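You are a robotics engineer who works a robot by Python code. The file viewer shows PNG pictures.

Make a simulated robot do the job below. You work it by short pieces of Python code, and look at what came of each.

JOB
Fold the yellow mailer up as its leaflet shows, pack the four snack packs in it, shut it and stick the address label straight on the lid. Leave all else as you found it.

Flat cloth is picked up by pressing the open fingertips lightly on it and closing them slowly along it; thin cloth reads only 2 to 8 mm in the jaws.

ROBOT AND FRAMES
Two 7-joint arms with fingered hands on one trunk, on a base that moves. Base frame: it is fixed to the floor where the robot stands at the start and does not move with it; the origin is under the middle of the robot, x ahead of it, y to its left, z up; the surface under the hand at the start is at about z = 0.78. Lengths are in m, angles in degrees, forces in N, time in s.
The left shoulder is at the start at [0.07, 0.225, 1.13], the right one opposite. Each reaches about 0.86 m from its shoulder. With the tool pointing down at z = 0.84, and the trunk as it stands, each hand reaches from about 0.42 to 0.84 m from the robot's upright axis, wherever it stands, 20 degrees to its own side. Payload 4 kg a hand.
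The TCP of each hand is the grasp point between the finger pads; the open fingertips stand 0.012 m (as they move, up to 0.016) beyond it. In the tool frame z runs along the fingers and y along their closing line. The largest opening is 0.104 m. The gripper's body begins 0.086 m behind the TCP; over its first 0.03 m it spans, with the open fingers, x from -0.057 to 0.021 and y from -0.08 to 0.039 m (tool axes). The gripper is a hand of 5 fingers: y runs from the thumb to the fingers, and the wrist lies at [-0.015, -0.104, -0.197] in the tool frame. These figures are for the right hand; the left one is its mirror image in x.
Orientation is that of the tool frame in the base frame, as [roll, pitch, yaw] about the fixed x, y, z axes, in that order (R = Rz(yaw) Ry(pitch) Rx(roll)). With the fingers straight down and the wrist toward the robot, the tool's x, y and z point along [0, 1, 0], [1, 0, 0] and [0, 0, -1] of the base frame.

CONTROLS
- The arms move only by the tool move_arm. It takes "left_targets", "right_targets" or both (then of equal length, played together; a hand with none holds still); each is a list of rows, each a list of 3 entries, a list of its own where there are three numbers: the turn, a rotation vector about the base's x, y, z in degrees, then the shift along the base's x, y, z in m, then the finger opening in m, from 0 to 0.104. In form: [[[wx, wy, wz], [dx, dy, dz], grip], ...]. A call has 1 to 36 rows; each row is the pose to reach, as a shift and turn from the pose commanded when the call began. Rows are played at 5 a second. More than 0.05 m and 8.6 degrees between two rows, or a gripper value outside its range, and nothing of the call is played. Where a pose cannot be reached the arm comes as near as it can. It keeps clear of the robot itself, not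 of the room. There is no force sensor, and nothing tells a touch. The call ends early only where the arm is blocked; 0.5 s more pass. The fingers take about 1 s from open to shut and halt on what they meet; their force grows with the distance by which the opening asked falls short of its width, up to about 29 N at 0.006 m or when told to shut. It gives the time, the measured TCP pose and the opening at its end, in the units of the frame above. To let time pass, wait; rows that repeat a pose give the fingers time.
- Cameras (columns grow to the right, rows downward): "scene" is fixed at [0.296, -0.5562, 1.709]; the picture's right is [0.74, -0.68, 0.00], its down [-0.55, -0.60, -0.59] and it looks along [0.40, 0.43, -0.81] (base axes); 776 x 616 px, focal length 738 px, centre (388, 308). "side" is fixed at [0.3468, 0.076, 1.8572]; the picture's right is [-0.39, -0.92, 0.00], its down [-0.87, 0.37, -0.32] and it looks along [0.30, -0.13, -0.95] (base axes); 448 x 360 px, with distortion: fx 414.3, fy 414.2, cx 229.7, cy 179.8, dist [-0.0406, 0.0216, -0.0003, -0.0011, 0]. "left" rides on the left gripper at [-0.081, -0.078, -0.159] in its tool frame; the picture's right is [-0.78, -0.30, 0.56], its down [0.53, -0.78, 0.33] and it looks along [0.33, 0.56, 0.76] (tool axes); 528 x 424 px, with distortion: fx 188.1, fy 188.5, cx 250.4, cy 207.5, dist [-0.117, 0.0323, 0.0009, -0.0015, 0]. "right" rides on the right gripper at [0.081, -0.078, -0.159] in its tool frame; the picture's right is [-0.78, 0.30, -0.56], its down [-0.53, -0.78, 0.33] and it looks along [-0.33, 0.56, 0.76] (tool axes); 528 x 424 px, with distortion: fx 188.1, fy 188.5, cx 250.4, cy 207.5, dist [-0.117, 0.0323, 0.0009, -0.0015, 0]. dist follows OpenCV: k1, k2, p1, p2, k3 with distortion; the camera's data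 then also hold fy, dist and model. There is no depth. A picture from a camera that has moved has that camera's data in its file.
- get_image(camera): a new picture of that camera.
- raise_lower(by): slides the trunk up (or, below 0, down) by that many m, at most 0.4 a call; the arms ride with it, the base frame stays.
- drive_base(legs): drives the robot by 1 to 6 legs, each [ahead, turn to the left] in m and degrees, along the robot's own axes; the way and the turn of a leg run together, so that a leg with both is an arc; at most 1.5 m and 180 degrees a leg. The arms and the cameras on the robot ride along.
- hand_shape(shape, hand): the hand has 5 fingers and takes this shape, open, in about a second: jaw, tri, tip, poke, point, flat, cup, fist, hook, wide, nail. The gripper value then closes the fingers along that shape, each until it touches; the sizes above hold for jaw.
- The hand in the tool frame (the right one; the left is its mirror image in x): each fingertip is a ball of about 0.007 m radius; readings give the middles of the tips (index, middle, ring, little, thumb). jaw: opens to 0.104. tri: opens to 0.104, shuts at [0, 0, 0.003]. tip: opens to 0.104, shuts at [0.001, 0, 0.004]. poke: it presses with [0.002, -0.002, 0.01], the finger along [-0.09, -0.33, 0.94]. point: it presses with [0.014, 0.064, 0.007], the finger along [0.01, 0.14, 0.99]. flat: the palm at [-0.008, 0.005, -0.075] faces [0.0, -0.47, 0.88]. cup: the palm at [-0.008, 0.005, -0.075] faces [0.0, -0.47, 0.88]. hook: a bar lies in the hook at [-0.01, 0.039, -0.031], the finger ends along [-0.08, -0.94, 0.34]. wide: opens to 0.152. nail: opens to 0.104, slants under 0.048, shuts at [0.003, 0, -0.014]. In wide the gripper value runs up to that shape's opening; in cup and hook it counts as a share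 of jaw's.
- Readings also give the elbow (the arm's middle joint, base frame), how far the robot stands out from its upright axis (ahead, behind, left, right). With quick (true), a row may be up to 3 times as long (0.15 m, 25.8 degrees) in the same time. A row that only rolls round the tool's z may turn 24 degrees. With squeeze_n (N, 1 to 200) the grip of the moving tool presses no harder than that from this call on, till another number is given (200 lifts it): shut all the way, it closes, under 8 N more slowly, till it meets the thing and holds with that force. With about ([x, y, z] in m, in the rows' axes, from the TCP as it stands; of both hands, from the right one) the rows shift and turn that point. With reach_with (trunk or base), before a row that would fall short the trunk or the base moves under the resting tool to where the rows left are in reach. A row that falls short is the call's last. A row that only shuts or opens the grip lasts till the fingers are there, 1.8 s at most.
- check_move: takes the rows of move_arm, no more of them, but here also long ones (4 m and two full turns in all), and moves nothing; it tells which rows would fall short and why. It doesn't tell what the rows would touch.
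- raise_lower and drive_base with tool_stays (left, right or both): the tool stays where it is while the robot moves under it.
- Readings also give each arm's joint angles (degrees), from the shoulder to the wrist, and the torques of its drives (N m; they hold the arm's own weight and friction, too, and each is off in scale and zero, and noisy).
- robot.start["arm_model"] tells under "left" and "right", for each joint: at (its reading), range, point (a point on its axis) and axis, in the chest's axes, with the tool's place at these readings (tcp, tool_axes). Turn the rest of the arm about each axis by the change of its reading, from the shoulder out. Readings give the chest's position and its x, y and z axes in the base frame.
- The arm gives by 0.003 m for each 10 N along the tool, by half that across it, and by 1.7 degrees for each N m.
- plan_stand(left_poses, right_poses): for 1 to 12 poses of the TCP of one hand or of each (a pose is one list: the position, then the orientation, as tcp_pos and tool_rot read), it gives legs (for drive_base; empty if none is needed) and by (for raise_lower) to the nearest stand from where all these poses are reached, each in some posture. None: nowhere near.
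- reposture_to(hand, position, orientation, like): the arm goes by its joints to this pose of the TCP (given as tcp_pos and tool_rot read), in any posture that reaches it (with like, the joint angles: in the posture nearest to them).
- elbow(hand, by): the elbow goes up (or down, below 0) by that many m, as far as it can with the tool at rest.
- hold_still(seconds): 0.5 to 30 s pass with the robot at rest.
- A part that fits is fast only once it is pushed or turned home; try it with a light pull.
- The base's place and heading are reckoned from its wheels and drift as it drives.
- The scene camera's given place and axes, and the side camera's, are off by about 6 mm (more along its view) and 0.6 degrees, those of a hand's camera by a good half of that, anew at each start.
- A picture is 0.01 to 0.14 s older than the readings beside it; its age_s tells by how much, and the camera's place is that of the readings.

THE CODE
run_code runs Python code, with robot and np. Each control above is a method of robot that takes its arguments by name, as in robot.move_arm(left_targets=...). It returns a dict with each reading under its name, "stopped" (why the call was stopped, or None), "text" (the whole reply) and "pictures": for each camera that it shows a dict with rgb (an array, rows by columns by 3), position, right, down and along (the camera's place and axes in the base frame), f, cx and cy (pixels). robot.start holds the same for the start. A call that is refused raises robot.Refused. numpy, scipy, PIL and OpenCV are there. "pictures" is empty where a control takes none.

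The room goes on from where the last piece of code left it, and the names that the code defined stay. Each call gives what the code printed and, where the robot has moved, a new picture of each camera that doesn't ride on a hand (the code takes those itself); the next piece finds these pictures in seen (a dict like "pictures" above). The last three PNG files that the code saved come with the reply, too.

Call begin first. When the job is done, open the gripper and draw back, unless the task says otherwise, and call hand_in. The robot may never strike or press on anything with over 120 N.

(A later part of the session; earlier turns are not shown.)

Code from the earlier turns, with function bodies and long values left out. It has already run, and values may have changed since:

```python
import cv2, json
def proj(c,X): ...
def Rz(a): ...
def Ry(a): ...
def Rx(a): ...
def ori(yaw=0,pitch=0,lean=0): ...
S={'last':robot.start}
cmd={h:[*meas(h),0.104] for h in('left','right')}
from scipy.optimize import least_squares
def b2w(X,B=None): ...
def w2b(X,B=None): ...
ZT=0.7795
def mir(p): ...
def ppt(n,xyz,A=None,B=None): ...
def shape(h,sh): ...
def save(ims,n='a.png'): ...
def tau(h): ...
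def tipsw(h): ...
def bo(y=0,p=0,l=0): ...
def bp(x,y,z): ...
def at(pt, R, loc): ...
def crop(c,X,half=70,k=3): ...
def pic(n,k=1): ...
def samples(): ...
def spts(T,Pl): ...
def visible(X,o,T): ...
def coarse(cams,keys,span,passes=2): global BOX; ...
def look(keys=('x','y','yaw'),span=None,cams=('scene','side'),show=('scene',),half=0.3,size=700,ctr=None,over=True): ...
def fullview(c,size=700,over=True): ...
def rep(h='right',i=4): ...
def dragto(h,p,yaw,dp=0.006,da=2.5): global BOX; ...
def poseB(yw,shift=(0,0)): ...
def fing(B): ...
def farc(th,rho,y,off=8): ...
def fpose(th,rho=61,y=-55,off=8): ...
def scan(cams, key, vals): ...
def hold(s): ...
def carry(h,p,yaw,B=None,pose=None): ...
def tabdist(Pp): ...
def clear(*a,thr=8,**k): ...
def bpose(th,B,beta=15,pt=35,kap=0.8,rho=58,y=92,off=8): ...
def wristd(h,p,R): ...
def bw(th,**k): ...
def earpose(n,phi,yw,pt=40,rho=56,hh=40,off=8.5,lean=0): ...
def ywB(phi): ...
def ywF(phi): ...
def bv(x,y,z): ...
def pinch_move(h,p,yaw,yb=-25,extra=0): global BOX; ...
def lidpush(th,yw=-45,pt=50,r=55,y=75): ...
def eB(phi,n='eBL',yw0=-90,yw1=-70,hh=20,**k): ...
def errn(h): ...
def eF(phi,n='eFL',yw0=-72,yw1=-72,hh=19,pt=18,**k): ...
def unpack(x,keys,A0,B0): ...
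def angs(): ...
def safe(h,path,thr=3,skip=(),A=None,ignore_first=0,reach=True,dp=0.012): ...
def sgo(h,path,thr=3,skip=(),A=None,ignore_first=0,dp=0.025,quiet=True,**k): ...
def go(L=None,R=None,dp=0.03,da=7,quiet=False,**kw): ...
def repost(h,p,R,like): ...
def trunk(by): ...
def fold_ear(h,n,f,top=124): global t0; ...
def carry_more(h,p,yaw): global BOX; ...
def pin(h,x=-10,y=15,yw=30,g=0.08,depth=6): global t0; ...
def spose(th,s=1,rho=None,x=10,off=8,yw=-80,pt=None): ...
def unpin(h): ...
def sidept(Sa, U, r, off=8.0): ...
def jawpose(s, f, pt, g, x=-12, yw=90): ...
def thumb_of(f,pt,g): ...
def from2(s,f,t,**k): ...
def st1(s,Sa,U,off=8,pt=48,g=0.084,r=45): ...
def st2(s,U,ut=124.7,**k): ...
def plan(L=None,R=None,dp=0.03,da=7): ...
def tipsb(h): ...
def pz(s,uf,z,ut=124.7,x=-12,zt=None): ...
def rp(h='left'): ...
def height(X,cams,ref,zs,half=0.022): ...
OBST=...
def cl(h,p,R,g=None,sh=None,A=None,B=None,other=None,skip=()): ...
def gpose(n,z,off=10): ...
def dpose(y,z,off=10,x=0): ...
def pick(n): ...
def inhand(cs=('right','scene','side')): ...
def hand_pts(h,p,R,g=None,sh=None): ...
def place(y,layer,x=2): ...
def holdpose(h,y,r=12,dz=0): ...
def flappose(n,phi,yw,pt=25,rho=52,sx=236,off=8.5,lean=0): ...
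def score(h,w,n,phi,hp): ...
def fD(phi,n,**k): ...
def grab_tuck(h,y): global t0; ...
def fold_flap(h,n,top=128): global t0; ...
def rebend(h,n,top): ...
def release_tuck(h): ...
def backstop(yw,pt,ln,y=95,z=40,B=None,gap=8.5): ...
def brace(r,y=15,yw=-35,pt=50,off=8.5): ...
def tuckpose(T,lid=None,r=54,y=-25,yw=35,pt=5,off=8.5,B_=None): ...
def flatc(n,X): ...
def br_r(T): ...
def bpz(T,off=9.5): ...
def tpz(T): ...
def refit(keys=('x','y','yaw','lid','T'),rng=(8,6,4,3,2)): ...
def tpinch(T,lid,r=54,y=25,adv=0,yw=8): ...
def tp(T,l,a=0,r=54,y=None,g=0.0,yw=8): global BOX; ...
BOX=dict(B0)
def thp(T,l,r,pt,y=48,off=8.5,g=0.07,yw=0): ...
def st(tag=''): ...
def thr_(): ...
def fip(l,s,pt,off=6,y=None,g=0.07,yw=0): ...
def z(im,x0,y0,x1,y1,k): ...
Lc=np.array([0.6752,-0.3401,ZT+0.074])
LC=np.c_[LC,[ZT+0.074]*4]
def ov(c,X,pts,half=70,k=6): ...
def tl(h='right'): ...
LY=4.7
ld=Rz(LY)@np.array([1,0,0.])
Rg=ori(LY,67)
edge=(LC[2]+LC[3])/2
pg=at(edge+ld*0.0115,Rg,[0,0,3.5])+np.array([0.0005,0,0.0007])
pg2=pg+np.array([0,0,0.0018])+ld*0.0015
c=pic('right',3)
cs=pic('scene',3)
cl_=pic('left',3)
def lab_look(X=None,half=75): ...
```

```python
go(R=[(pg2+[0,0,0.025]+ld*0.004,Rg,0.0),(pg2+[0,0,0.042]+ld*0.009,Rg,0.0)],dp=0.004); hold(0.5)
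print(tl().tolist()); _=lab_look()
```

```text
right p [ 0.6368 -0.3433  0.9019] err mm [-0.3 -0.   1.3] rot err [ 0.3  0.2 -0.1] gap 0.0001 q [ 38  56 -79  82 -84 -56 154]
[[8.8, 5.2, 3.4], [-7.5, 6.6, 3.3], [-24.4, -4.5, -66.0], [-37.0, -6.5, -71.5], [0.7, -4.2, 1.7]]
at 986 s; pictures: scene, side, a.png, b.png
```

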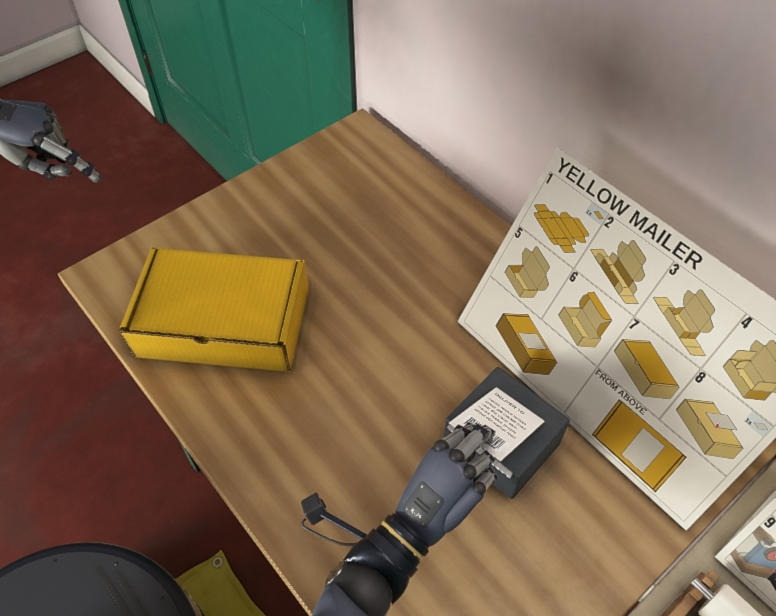

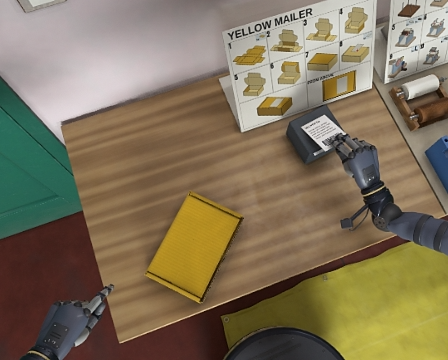

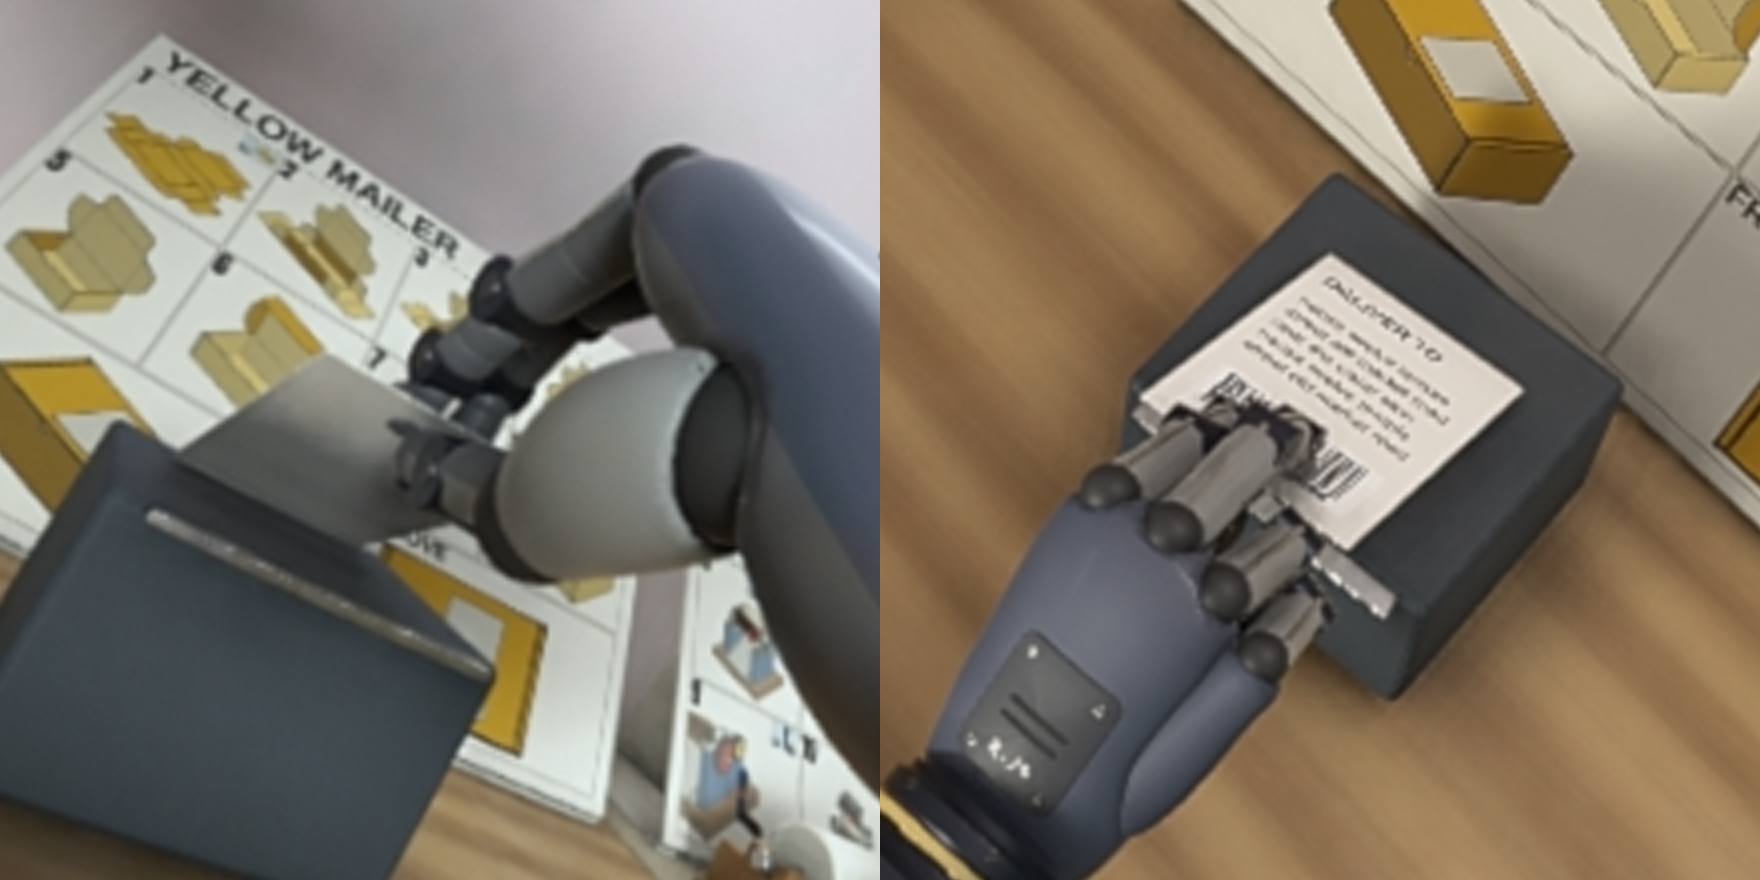

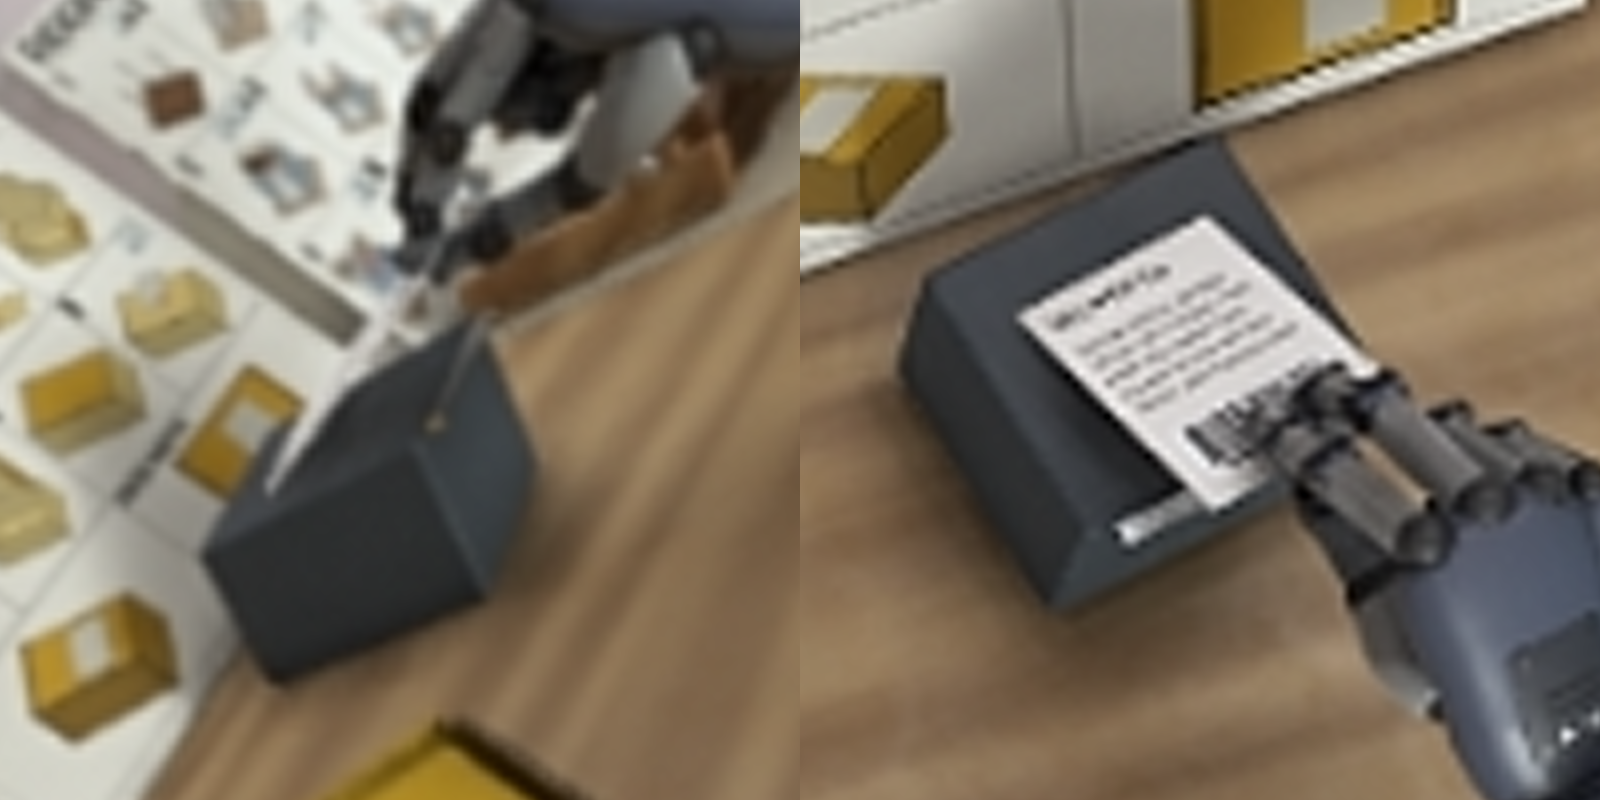

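```python
p,R,g=cmd['right']
go(R=[(p+[0,0,0.004],R,0.0)],squeeze_n=5,quiet=True); hold(0.5); print(tl().tolist())
go(R=[(p+[0,0,0.025],R,0.0),(p+[0,0,0.045]-ld*0.01,R,0.0)],dp=0.006); hold(0.5)
print(tl().tolist()); _=lab_look(Lc+[0,0,0.04])
```

```text
[[8.6, 5.1, 4.2], [-9.6, 7.4, 3.7], [-25.7, -4.1, -65.3], [-36.7, -5.0, -69.6], [0.6, -6.4, 2.1]]
right p [ 0.6267 -0.3442  0.9447] err mm [-0.4 -0.1 -0.9] rot err [ 0.2  0.2 -0.1] gap 0.0001 q [ 38  62 -76  92 -80 -53 148]
[[7.8, 5.7, 3.9], [-9.2, 7.1, 2.7], [-25.3, -3.9, -64.2], [-36.7, -5.0, -69.6], [0.8, -6.2, 3.7]]
at 989 s; pictures: scene, side, a.png, b.png
```

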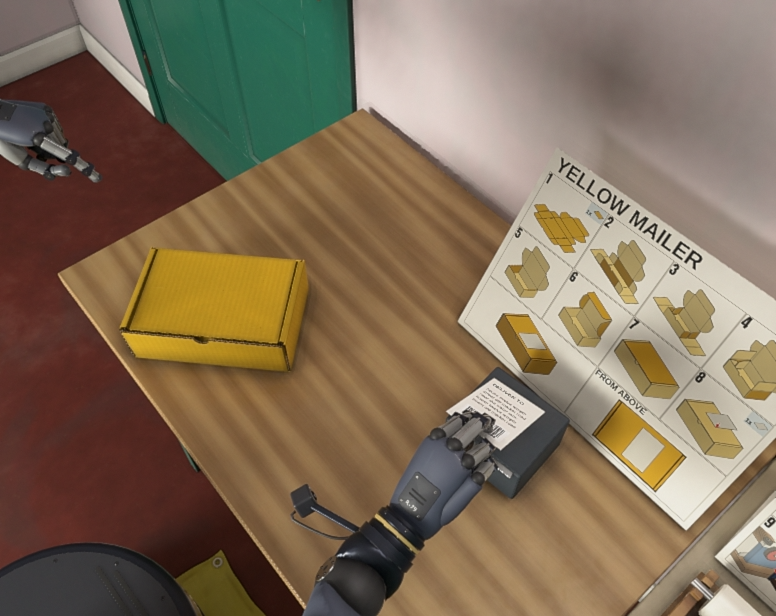

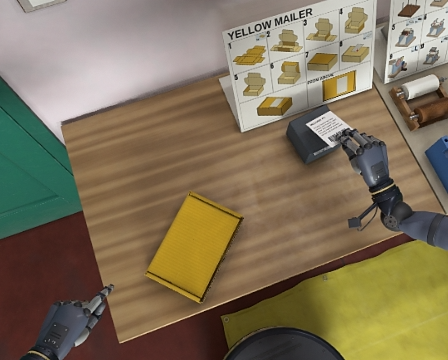

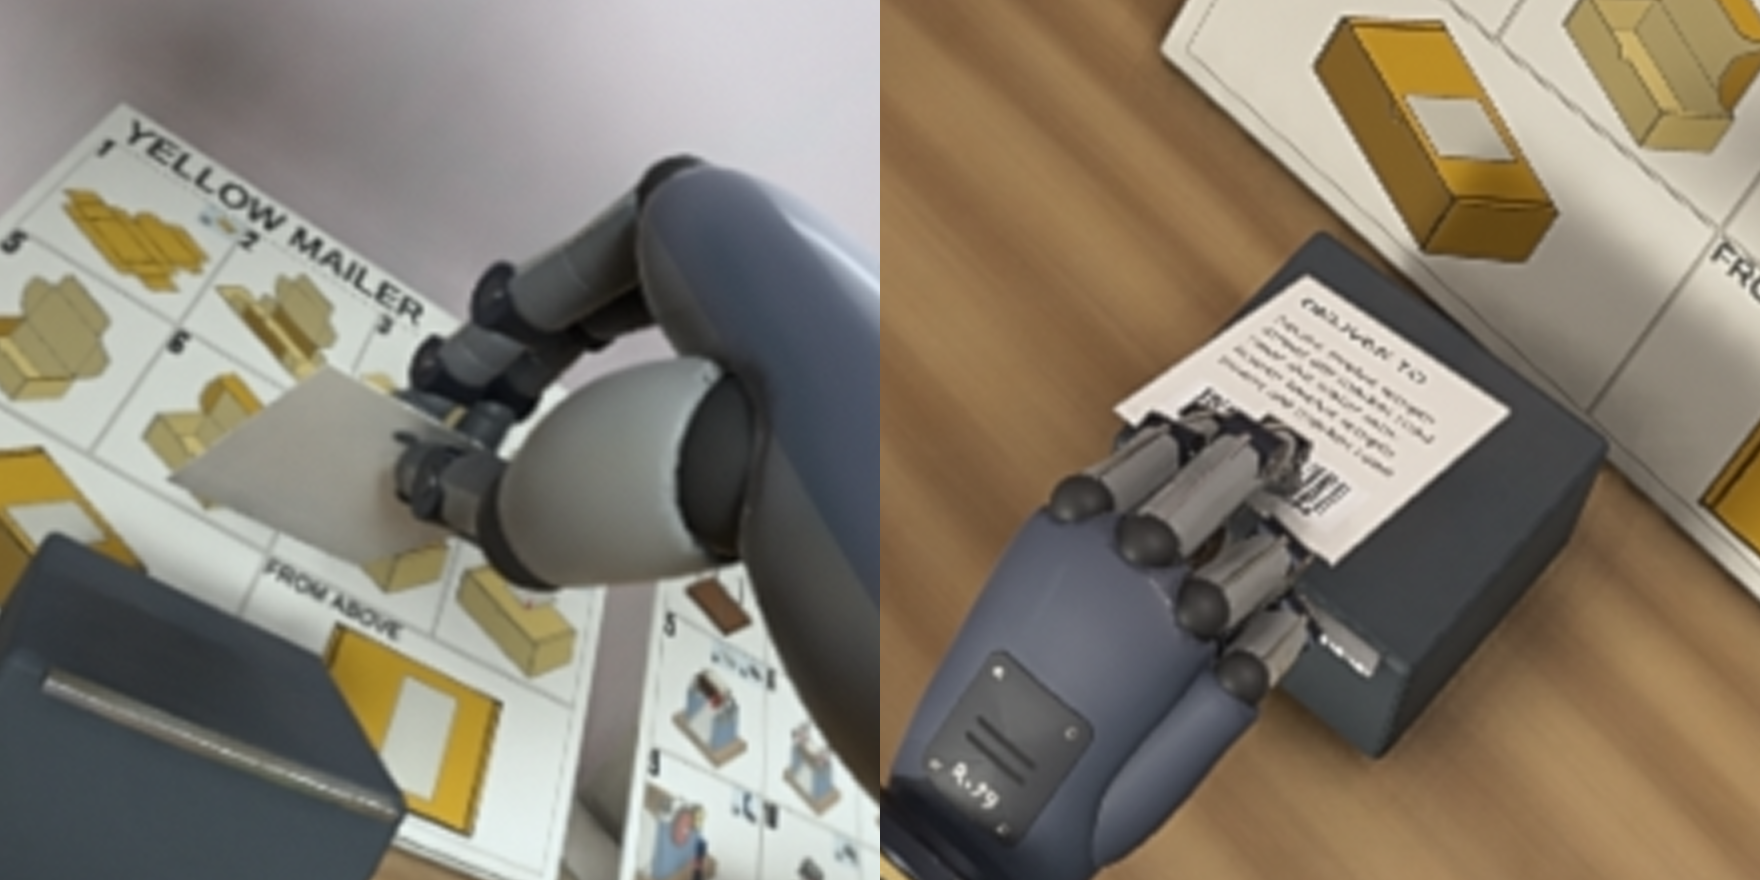

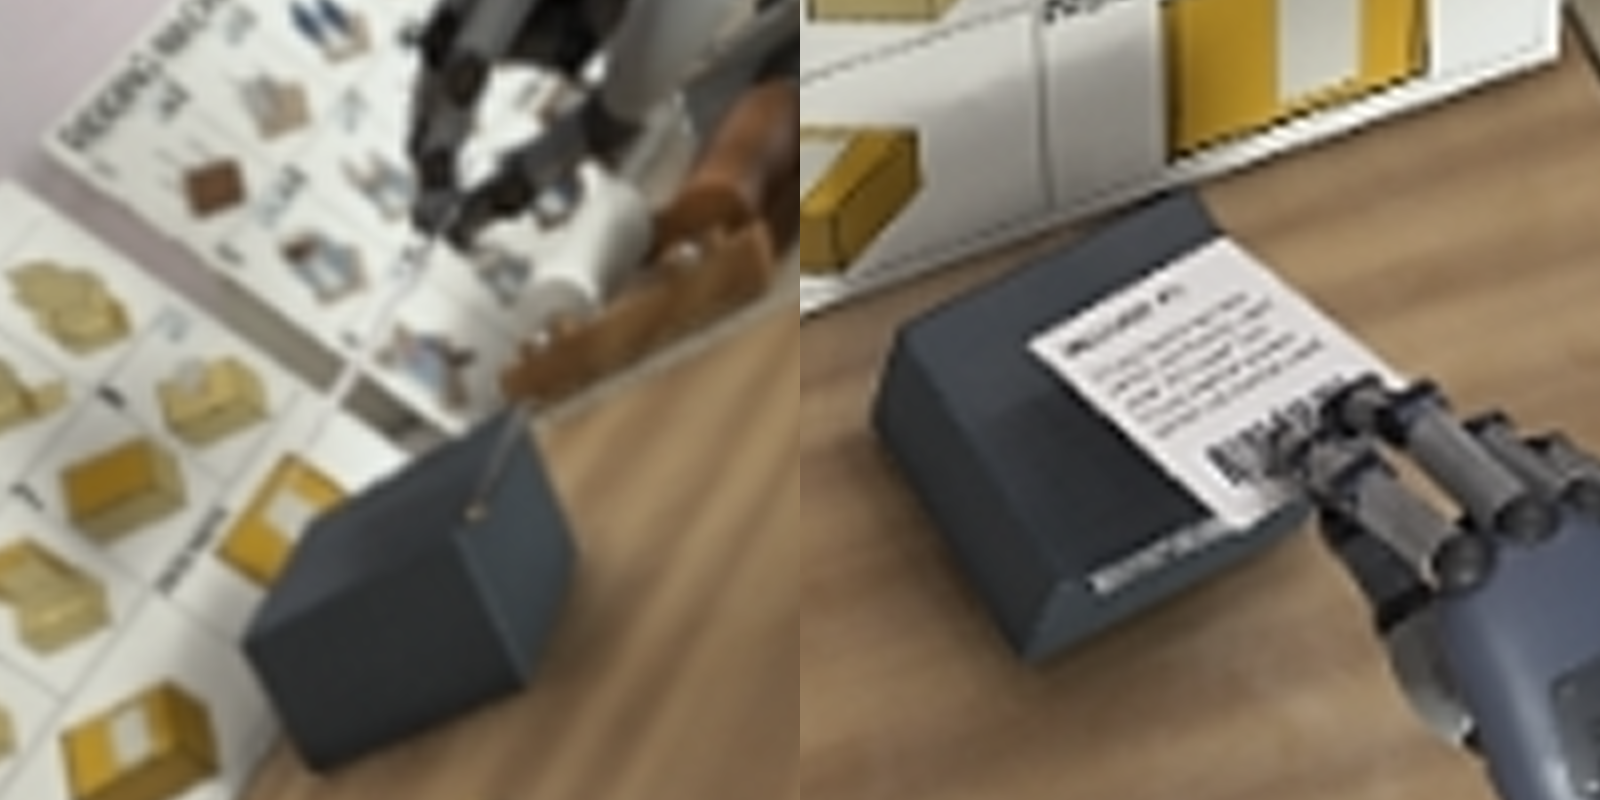

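```python
OBST.pop('label',None)
Rp=bo(0,72)
ph=bp(-38,-20,150)
p,R,g=cmd['right']
path=[(np.array([0.585,-0.22,0.955]),ori(20,70),0.0),(ph+[0,0,0.02],Rp,0.0),(ph,Rp,0.0)]
sgo('right',path,thr=8,dp=0.015,quiet=False); hold(0.6)
print(tl().tolist())
C={k:pic(k,3) for k in('scene','side','left','right')}
X=bp(0,-20,110)
save([crop(C['right'],cmd['right'][0],110,4),crop(C['scene'],X,110,4)],'a.png')
save([crop(C['left'],X,70,6),crop(C['side'],X,70,6)],'b.png')
```

```text
right p [0.5241 0.0425 0.9301] err mm [-1.5  0.9  0.6] rot err [-0.   0.4  0. ] gap 0.0001 q [ 40  32 -87  95 -97 -46 141]
[[9.5, 4.3, 4.3], [-9.3, 7.5, 4.0], [-25.3, -3.9, -64.2], [-36.7, -5.0, -69.6], [0.8, -6.2, 3.7]]
at 996 s; pictures: scene, side, a.png, b.png
```

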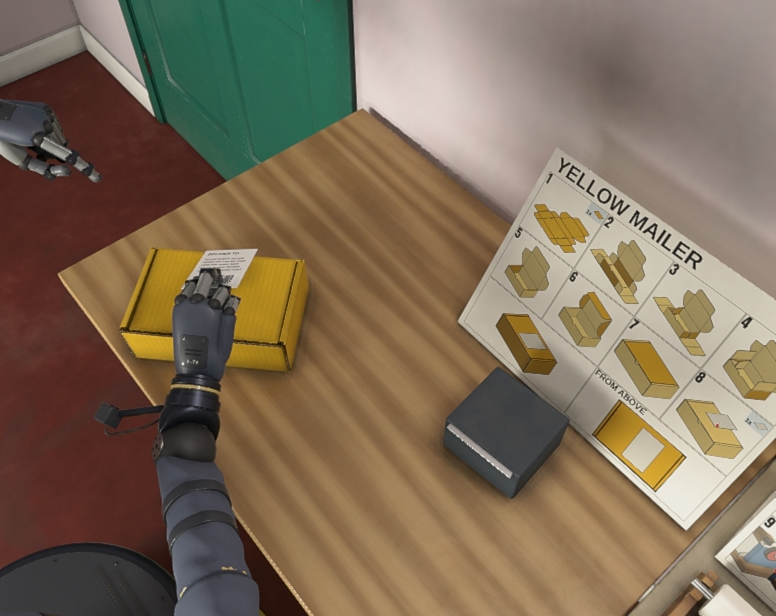

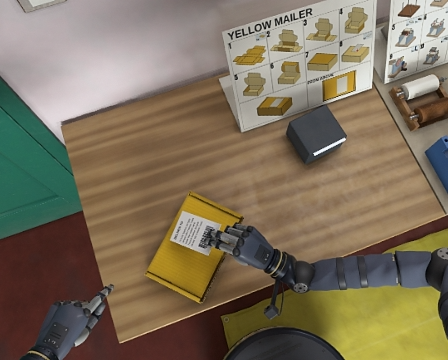

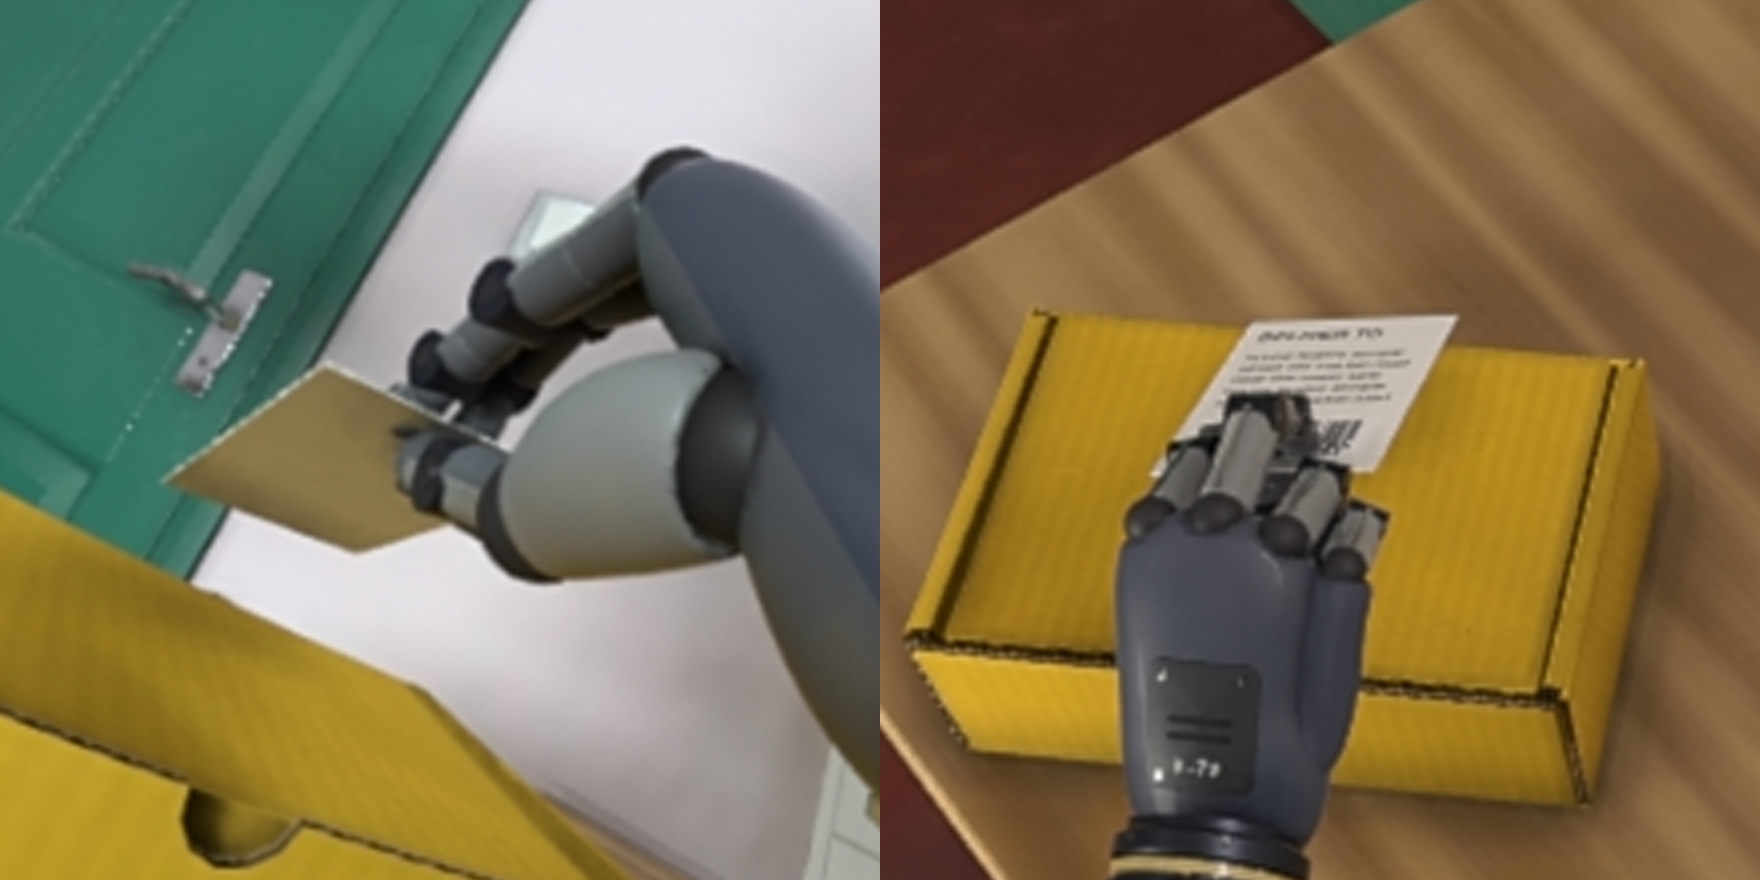

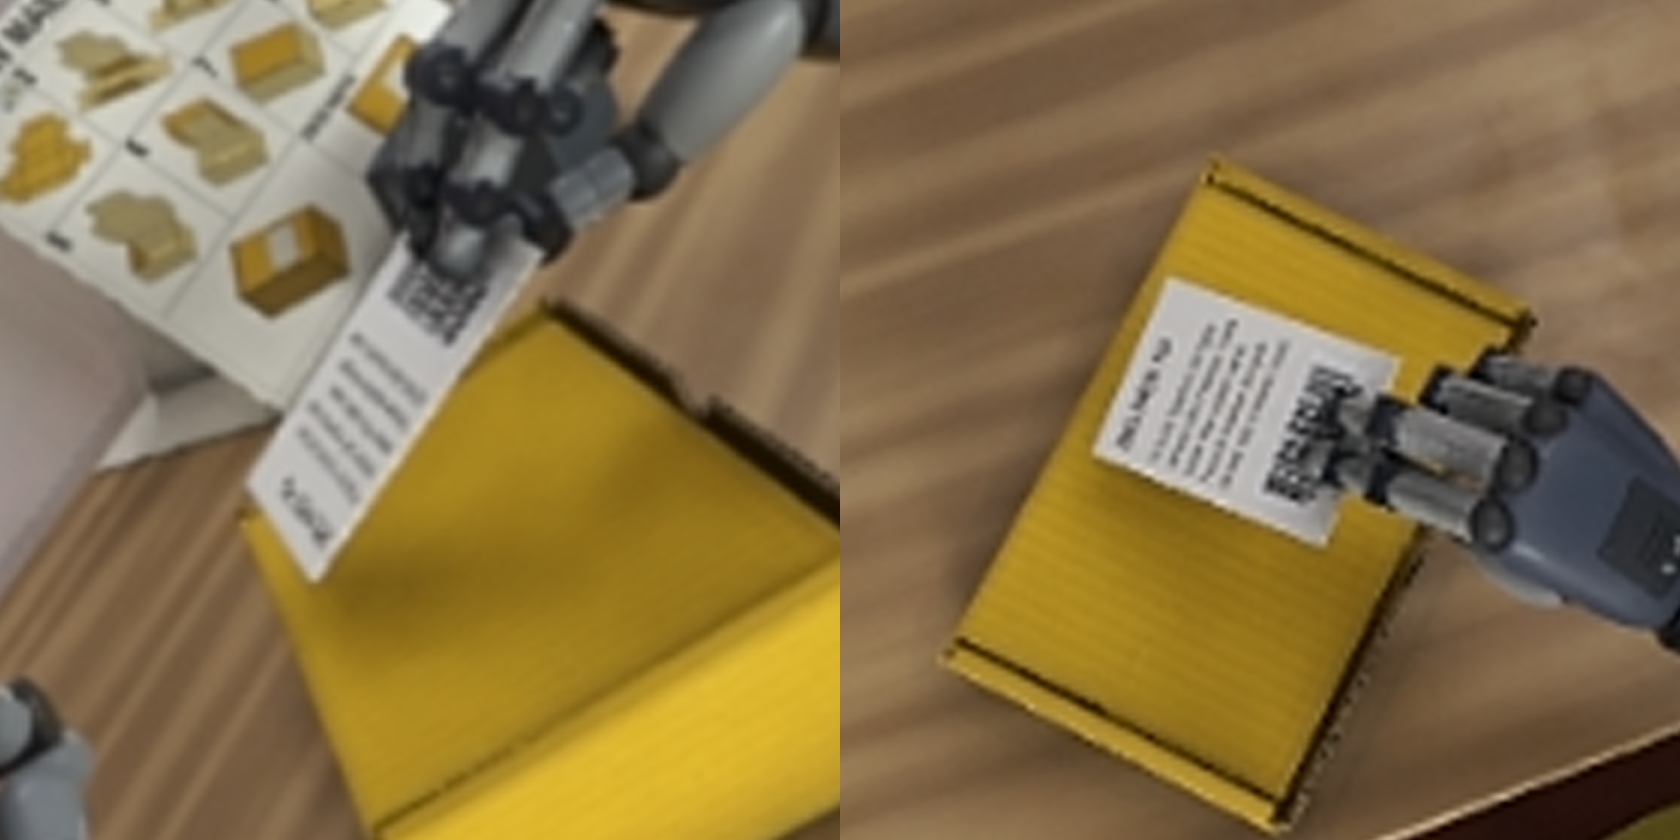

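```python
def px(n,ctr,half,k,x,y): return proj(C[n],ctr)-half+np.array([x,y])/k
pr=cmd['right'][0]
obs={'TL':[('right',px('right',pr,110,4,164,483)),('scene',px('scene',X,110,4,1251-880,322)),('left',px('left',X,70,6,316,584)),('side',px('side',X,70,6,1093-840,453))],
'TR':[('right',px('right',pr,110,4,357,552)),('scene',px('scene',X,110,4,1459-880,316)),('left',px('left',X,70,6,245,484)),('side',px('side',X,70,6,1168-840,277))],
'BR':[('scene',px('scene',X,110,4,1377-880,472)),('side',px('side',X,70,6,1401-840,358))],
'BL':[('right',px('right',pr,110,4,328,363)),('scene',px('scene',X,110,4,1149-880,474)),('left',px('left',X,70,6,545,252)),('side',px('side',X,70,6,1326-840,546))]}
P={}
for k,o in obs.items():
    so=least_squares(lambda x:np.concatenate([proj(C[n],x)-u for n,u in o]),X); P[k]=so.x
    print(k,np.round(w2b(so.x)*1000,1),np.round(so.fun,1))
print([round(np.linalg.norm(P[a]-P[b])*1000,1) for a,b in (('TL','TR'),('TR','BR'),('BR','BL'),('BL','TL'))])
from scipy.spatial.transform import Rotation as Rot
LL,LW=0.115,0.0765
def labpts(x,uv):   # x: near-edge centre (mm, box frame), yaw, tilt (far end down +), roll (left side up +), bend (deg, more down at the far end)
    R=Rz(x[3])@Ry(x[4])@Rx(x[5]); u=uv[:,0]; k=np.radians(x[6])/LL
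    loc=np.c_[u-k*k*u**3/6,uv[:,1],-k*u*u/2]
    q=loc@R.T+x[:3]/1000
    return q@Rz(BOX['yaw']).T+BOX['p']
CU=np.array([[LL,LW/2],[LL,-LW/2],[0,-LW/2],[0,LW/2]])
so=least_squares(lambda x:np.concatenate([(proj(C[n],labpts(x,CU)[i])-u) for i,k in enumerate(('TL','TR','BR','BL')) for n,u in obs[k]]+[[x[6]*0.1]]),np.array([-45,-20,155,0,25,0,0.]))
LX=so.x; print(np.round(LX,1),np.round(np.abs(so.fun).mean(),2)); print(np.allclose(b2w(np.array([0.01,0.02,0.03])),np.array([0.01,0.02,0.03])@Rz(BOX['yaw']).T+BOX['p']))
print(Ry(10)@[1,0,0],Rx(10)@[0,1,0])
```

```text
TL [ 55.2  19.2 103.5] [-0.8 -0.4  0.6  0.1  0.1 -0.6 -0.1 -0.3]
TR [ 60.3 -56.5 111.8] [-0.2  0.3 -0.2 -0.5  0.6 -0.3 -0.  -0.5]
BR [-44.2 -58.1 154.6] [-0.  0. -0. -0.]
BL [-49.3  17.5 149.8] [-0.4  0.   0.4 -0.1  0.3 -0.7 -0.3 -0.2]
[np.float64(76.3), np.float64(113.0), np.float64(76.0), np.float64(114.3)]
[-47.5 -20.5 153.5   1.   23.6  -6.3  -0. ] 0.36
True
[ 0.9848  0.     -0.1736] [0.     0.9848 0.1736]
at 996 s; pictures: none, as the robot has not moved
```

```python
def labfit(cams,x0,free=(0,1,2,3,4,5,6),near=False,pr=True):
    x=np.array(x0,float); ts=np.linspace(0.06,0.94,22)
    E=[(CU[0],CU[1],np.array([1,0])),(CU[1],CU[2],np.array([0,-1])),(CU[3],CU[0],np.array([0,1]))]+([(CU[2],CU[3],np.array([-1,0]))] if near else [])
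    UV=np.concatenate([a+(b-a)*ts[:,None] for a,b,n in E]); NN=np.concatenate([[n]*len(ts) for a,b,n in E]); TT=np.c_[-NN[:,1],NN[:,0]]
    for rg in (5,3,2.5):
        ob=[]
        for c in cams:
            f=c['rgb'].astype(np.float32); b=f[...,2]
            u=proj(c,labpts(x,UV)); tg=proj(c,labpts(x,UV+TT*0.002))-u; nr=np.c_[-tg[:,1],tg[:,0]]; nr/=np.linalg.norm(nr,axis=1,keepdims=True)
            o=proj(c,labpts(x,UV+NN*0.002))-u; nr*=np.sign((nr*o).sum(1))[:,None]
            ss=np.arange(-rg-1,rg+1.01,0.25); G=(u[:,None]+ss[None,:,None]*nr[:,None]).astype(np.float32)
            pb=cv2.remap(b,G[...,0],G[...,1],cv2.INTER_LINEAR); pr_=cv2.remap(f[...,0],G[...,0],G[...,1],cv2.INTER_LINEAR)
            g=pb[:,:-4]-pb[:,4:]; s2=ss[2:-2]; j=g.argmax(1); gm=g[np.arange(len(j)),j]
            wt=np.where(np.abs(s2[None]-s2[j][:,None])<1.3,np.maximum(g,0)**2,0); off=(wt*s2).sum(1)/(wt.sum(1)+1e-9)
            ok=(gm>30)&(pb.max(1)>130)&(pr_[:,-1]>pb[:,-1]*1.35)
            ob.append((c,ok,(u+off[:,None]*nr)[ok],nr[ok]))
        fr=list(free)
        def rs(z):
            y=x.copy(); y[fr]=z; X_=labpts(y,UV)
            return np.concatenate([((proj(c,X_[ok])-t)*nr).sum(1) for c,ok,t,nr in ob if ok.any()]+[(z-np.array(x0)[fr])*0.1])
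        so=least_squares(rs,x[fr],loss='cauchy',f_scale=0.6); x[fr]=so.x
    cs=np.array([w2b(q) for q in labpts(x,CU)])*1000
    if pr: print('label',np.round(x,1),'med %.2f'%np.median(np.abs(so.fun)),[int(o[1].sum()) for o in ob],'corners',np.round(cs,1).tolist())
    return x
LX=labfit([C[k] for k in('scene','side','left')],LX)
print('lid z',[np.round(w2b(ppt('lid',[x,0,-0.001]))*1000,1) for x in (0.1465,0.165,0.2905)])
def labT(x):
    R=Rz(BOX['yaw'])@Rz(x[3])@Ry(x[4])@Rx(x[5]); return R,b2w(x[:3]/1000)
def labgoal(far,tilt,yaw=0,roll=0):
    R=Rz(yaw)@Ry(tilt)@Rx(roll); return np.r_[np.array(far)-R[:,0]*LL*1000,yaw,tilt,roll,0]
def labmove(xc,xg):
    Rc,pc=labT(xc); Rg_,pg_=labT(xg); D=Rg_@Rc.T; p,R,g=cmd['right']; return (pg_+D@(p-pc),D@R,0.0)
G1=labgoal([57.5,-20,87],21); m=labmove(LX,G1); print(m[0],clear('right',*m,thr=20))
```

```text
label [-46.5 -19.9 152.3   1.1  22.8  -5.8   1.6] med 0.12 [63, 66, 47] corners [[56.7, 20.0, 102.8], [61.1, -56.0, 109.8], [-44.3, -57.9, 155.8], [-48.7, 18.2, 148.8]]
lid z [array([76.5, -0. , 74.8]), array([58. , -0. , 74.4]), array([-67.5,  -0. ,  71.9])]
[0.5234 0.039  0.9057]
at 996 s; pictures: none, as the robot has not moved
```

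```python
go(R=[m],dp=0.008,da=3); 
shape('left','poke')
hold(0.5)
C={k:pic(k,3) for k in('scene','side','left')}
LX=labfit(list(C.values()),G1)
print(tl().tolist(),tl('left').tolist())
PK=np.array([-2,-2,3.]); 
Rl_=bo(-90,8)
for z in (130,100,82):
    pl=at(bp(42,-20,z),Rl_,PK); print(np.round(pl,3),'%.2f'%wristd('left',pl,Rl_),clear('left',pl,Rl_,0.104,thr=30))
X=bp(0,-20,95)
save([crop(C['left'],X,70,6),crop(C['side'],X,70,6)],'b.png')
```

```text
right p [0.5229 0.0385 0.9051] err mm [-0.5 -0.5 -0.6] rot err [ 0.2  0.  -0.2] gap 0.0001 q [ 36  29 -87  90 -99 -53 145]
label [-49.7 -20.8 128.5  -0.4  19.9  -1.1   3.6] med 0.23 [66, 66, 62] corners [[57.1, 16.6, 85.2], [57.1, -59.9, 86.6], [-49.7, -59.0, 129.2], [-49.7, 17.4, 127.8]]
[[9.5, 4.3, 4.3], [-9.3, 7.5, 4.0], [-25.3, -3.9, -64.2], [-36.7, -5.0, -69.6], [0.8, -6.2, 3.7]] [[-2.3, 1.0, 2.8], [8.5, -4.4, -47.0], [24.8, -7.2, -54.6], [37.0, -7.5, -61.4], [-5.9, -2.9, -41.2]]
[0.588 0.095 0.913] 0.46 
[0.588 0.095 0.883] 0.47 lid:ix2=18
[0.588 0.095 0.865] 0.48 B:ix2=27 lid:ix2=-0
at 999 s; pictures: scene, side, b.png
```

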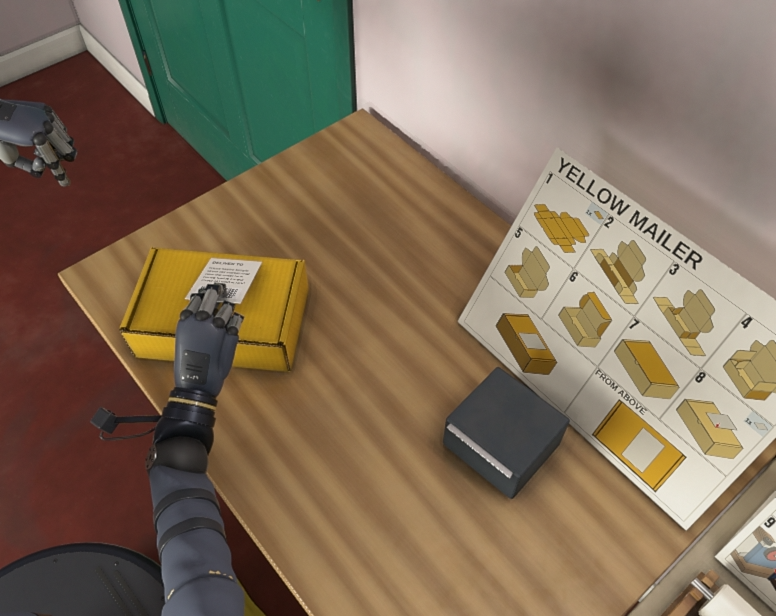

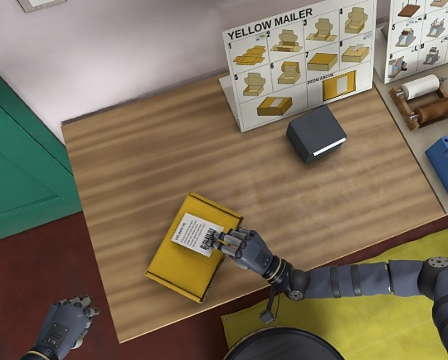

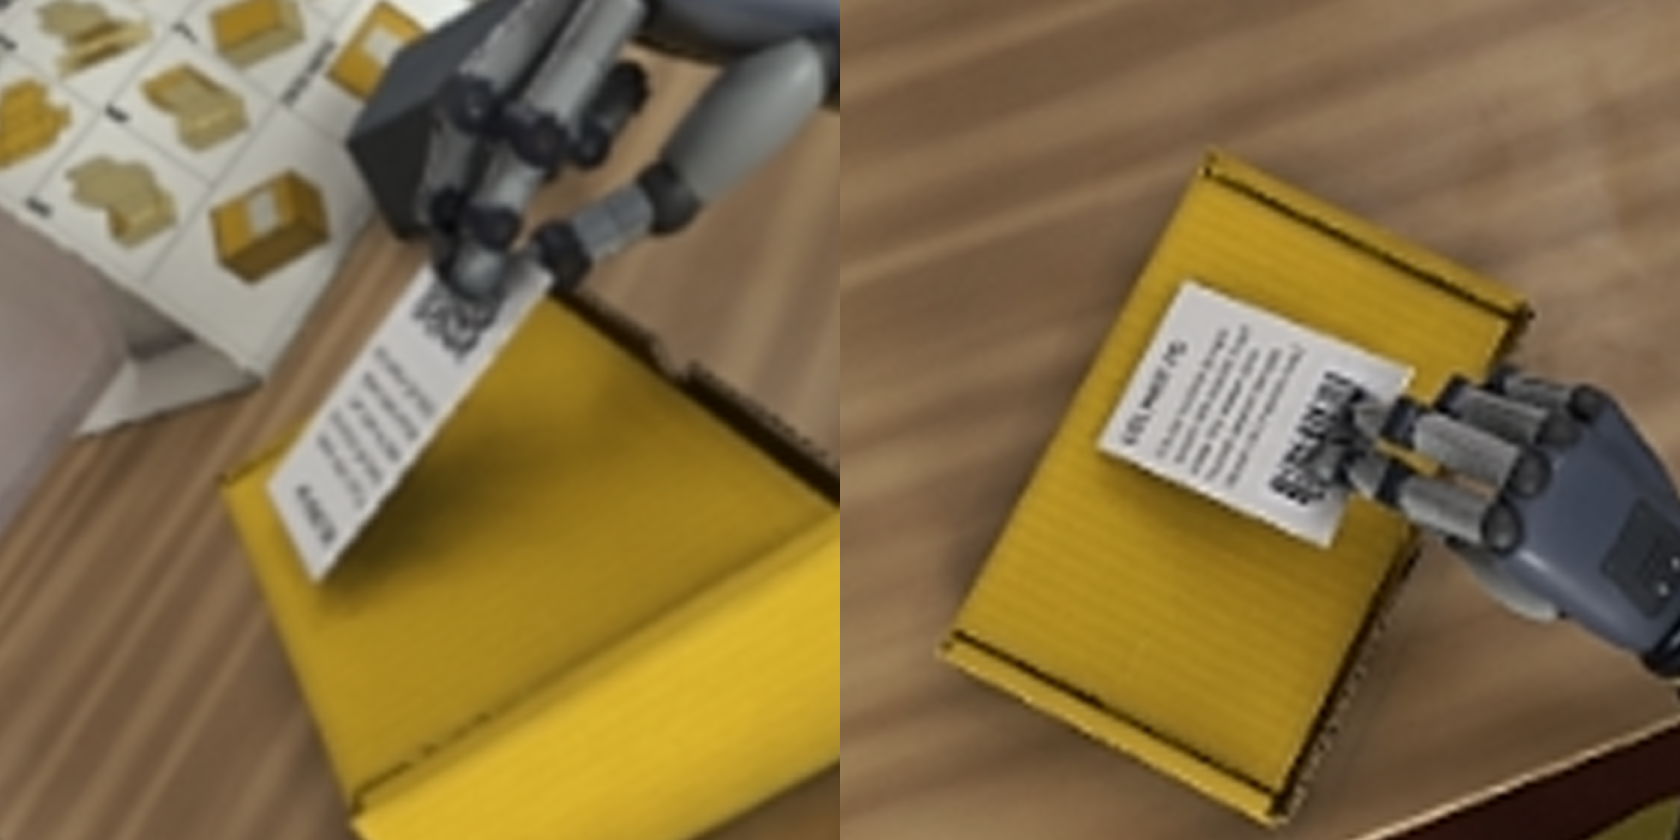

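```python
def top(c,z=0.075,k=4,hx=95,hy=135):
    xs=np.arange(hx,-hx,-1/k); ys=np.arange(hy,-hy,-1/k); XX,YY=np.meshgrid(xs,ys,indexing='ij')
    Pw=np.c_[XX.ravel()/1000,YY.ravel()/1000,np.full(XX.size,z)]@Rz(BOX['yaw']).T+BOX['p']
    u=proj(c,Pw).astype(np.float32).reshape(*XX.shape,2)
    return cv2.remap(c['rgb'],u[...,0],u[...,1],cv2.INTER_CUBIC),xs,ys
def boxlines(c):
    im,xs,ys=top(c); f=im.astype(float); out={}
    for nm,y0 in(('Lgap',106.5),('Rgap',-106.5)):
        j=np.where(np.abs(ys-y0)<7)[0]; i=np.where(np.abs(xs)<58)[0][::4]; v=f[np.ix_(i,j)][...,0]
        w=np.maximum(np.median(v,1,keepdims=True)-v-5,0)**2; yy=(w*ys[j]).sum(1)/w.sum(1); a=np.polyfit(xs[i],yy,1); out[nm]=(round(np.degrees(a[0]),2),round(a[1],1))
    i=np.where(np.abs(xs-76)<8)[0]; j=np.where(np.abs(ys)<98)[0][::4]; v=f[np.ix_(i,j)][...,2]; g=np.maximum(v[:-2]-v[2:],0)**2
    xx=(g*xs[i][1:-1,None]).sum(0)/g.sum(0); so=least_squares(lambda a:a[0]*ys[j]+a[1]-xx,[0,76],loss='cauchy',f_scale=0.4); out['back']=(round(-np.degrees(so.x[0]),2),round(so.x[1],1))
    return out
for k in('scene','side'): print(k,boxlines(C[k]))
ims=[]
for k in('scene','side'):
    im=top(C[k],k=3)[0].copy()
    for y in(-116.5,-106.5,106.5,116.5): cv2.line(im,(int((135-y)*3),0),(int((135-y)*3),569),(0,80,255),1)
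    for x in(-75.5,75.5): cv2.line(im,(0,int((95-x)*3)),(809,int((95-x)*3)),(0,80,255),1)
    ims.append(im)
save(ims,'a.png')
```

```text
scene {'Lgap': (np.float64(0.5), np.float64(106.0)), 'Rgap': (np.float64(-0.0), np.float64(-107.3)), 'back': (np.float64(-0.07), np.float64(76.0))}
side {'Lgap': (np.float64(0.04), np.float64(106.5)), 'Rgap': (np.float64(-0.52), np.float64(-106.9)), 'back': (np.float64(-0.06), np.float64(77.6))}
at 999 s; pictures: a.png
```

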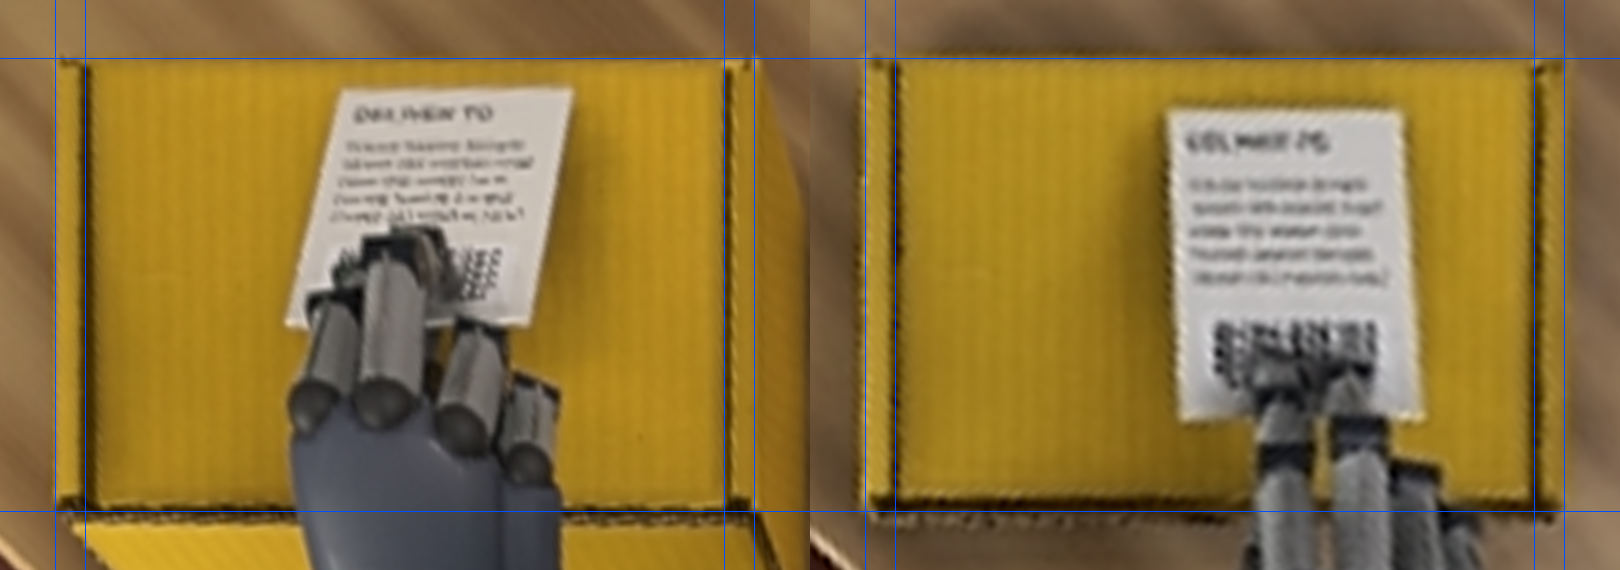

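```python
LXs=labfit(list(C.values()),np.r_[LX[:6],0]+[0,0,0,0,1.5,0,0],free=(0,1,2,3,4,5))
G2=labgoal([58,-20,78],21); m=labmove(LXs,G2); print(m[0],clear('right',*m,thr=20))
go(R=[m],dp=0.004,da=2); hold(0.6)
C={k:pic(k,3) for k in('scene','side','left')}
LX=labfit(list(C.values()),G2); LXs=labfit(list(C.values()),G2,free=(0,1,2,3,4,5))
print(tl().tolist())
cr=pic('right',2)
save([crop(C['left'],X,70,6),crop(cr,cmd['right'][0],105,4)],'b.png')
```

```text
label [-49.8 -20.8 129.3  -0.4  22.   -0.9   0. ] med 0.20 [66, 66, 63] corners [[56.9, 16.7, 85.7], [56.9, -59.8, 86.8], [-49.8, -59.1, 129.8], [-49.7, 17.4, 128.7]]
[0.5232 0.04   0.8957] F:th0=20
right p [0.5236 0.0412 0.8955] err mm [ 0.4  1.2 -0.2] rot err [-0.2 -0.  -0.1] gap 0.0001 q [  36   28  -87   88 -101  -54  148]
label [-49.3 -19.7 118.4  -0.1  19.2  -0.5   3.5] med 0.24 [66, 66, 62] corners [[58.1, 18.3, 77.0], [58.1, -58.2, 77.6], [-49.2, -58.0, 118.7], [-49.3, 18.5, 118.1]]
label [-49.4 -19.7 119.2  -0.1  21.2  -0.4   0. ] med 0.24 [66, 66, 62] corners [[57.9, 18.3, 77.5], [57.9, -58.2, 78.0], [-49.4, -58.0, 119.5], [-49.4, 18.5, 119.0]]
[[9.5, 4.3, 4.3], [-9.3, 7.5, 4.0], [-25.3, -3.9, -64.2], [-36.7, -5.0, -69.6], [0.8, -6.2, 3.7]]
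at 1001 s; pictures: scene, side, b.png
```

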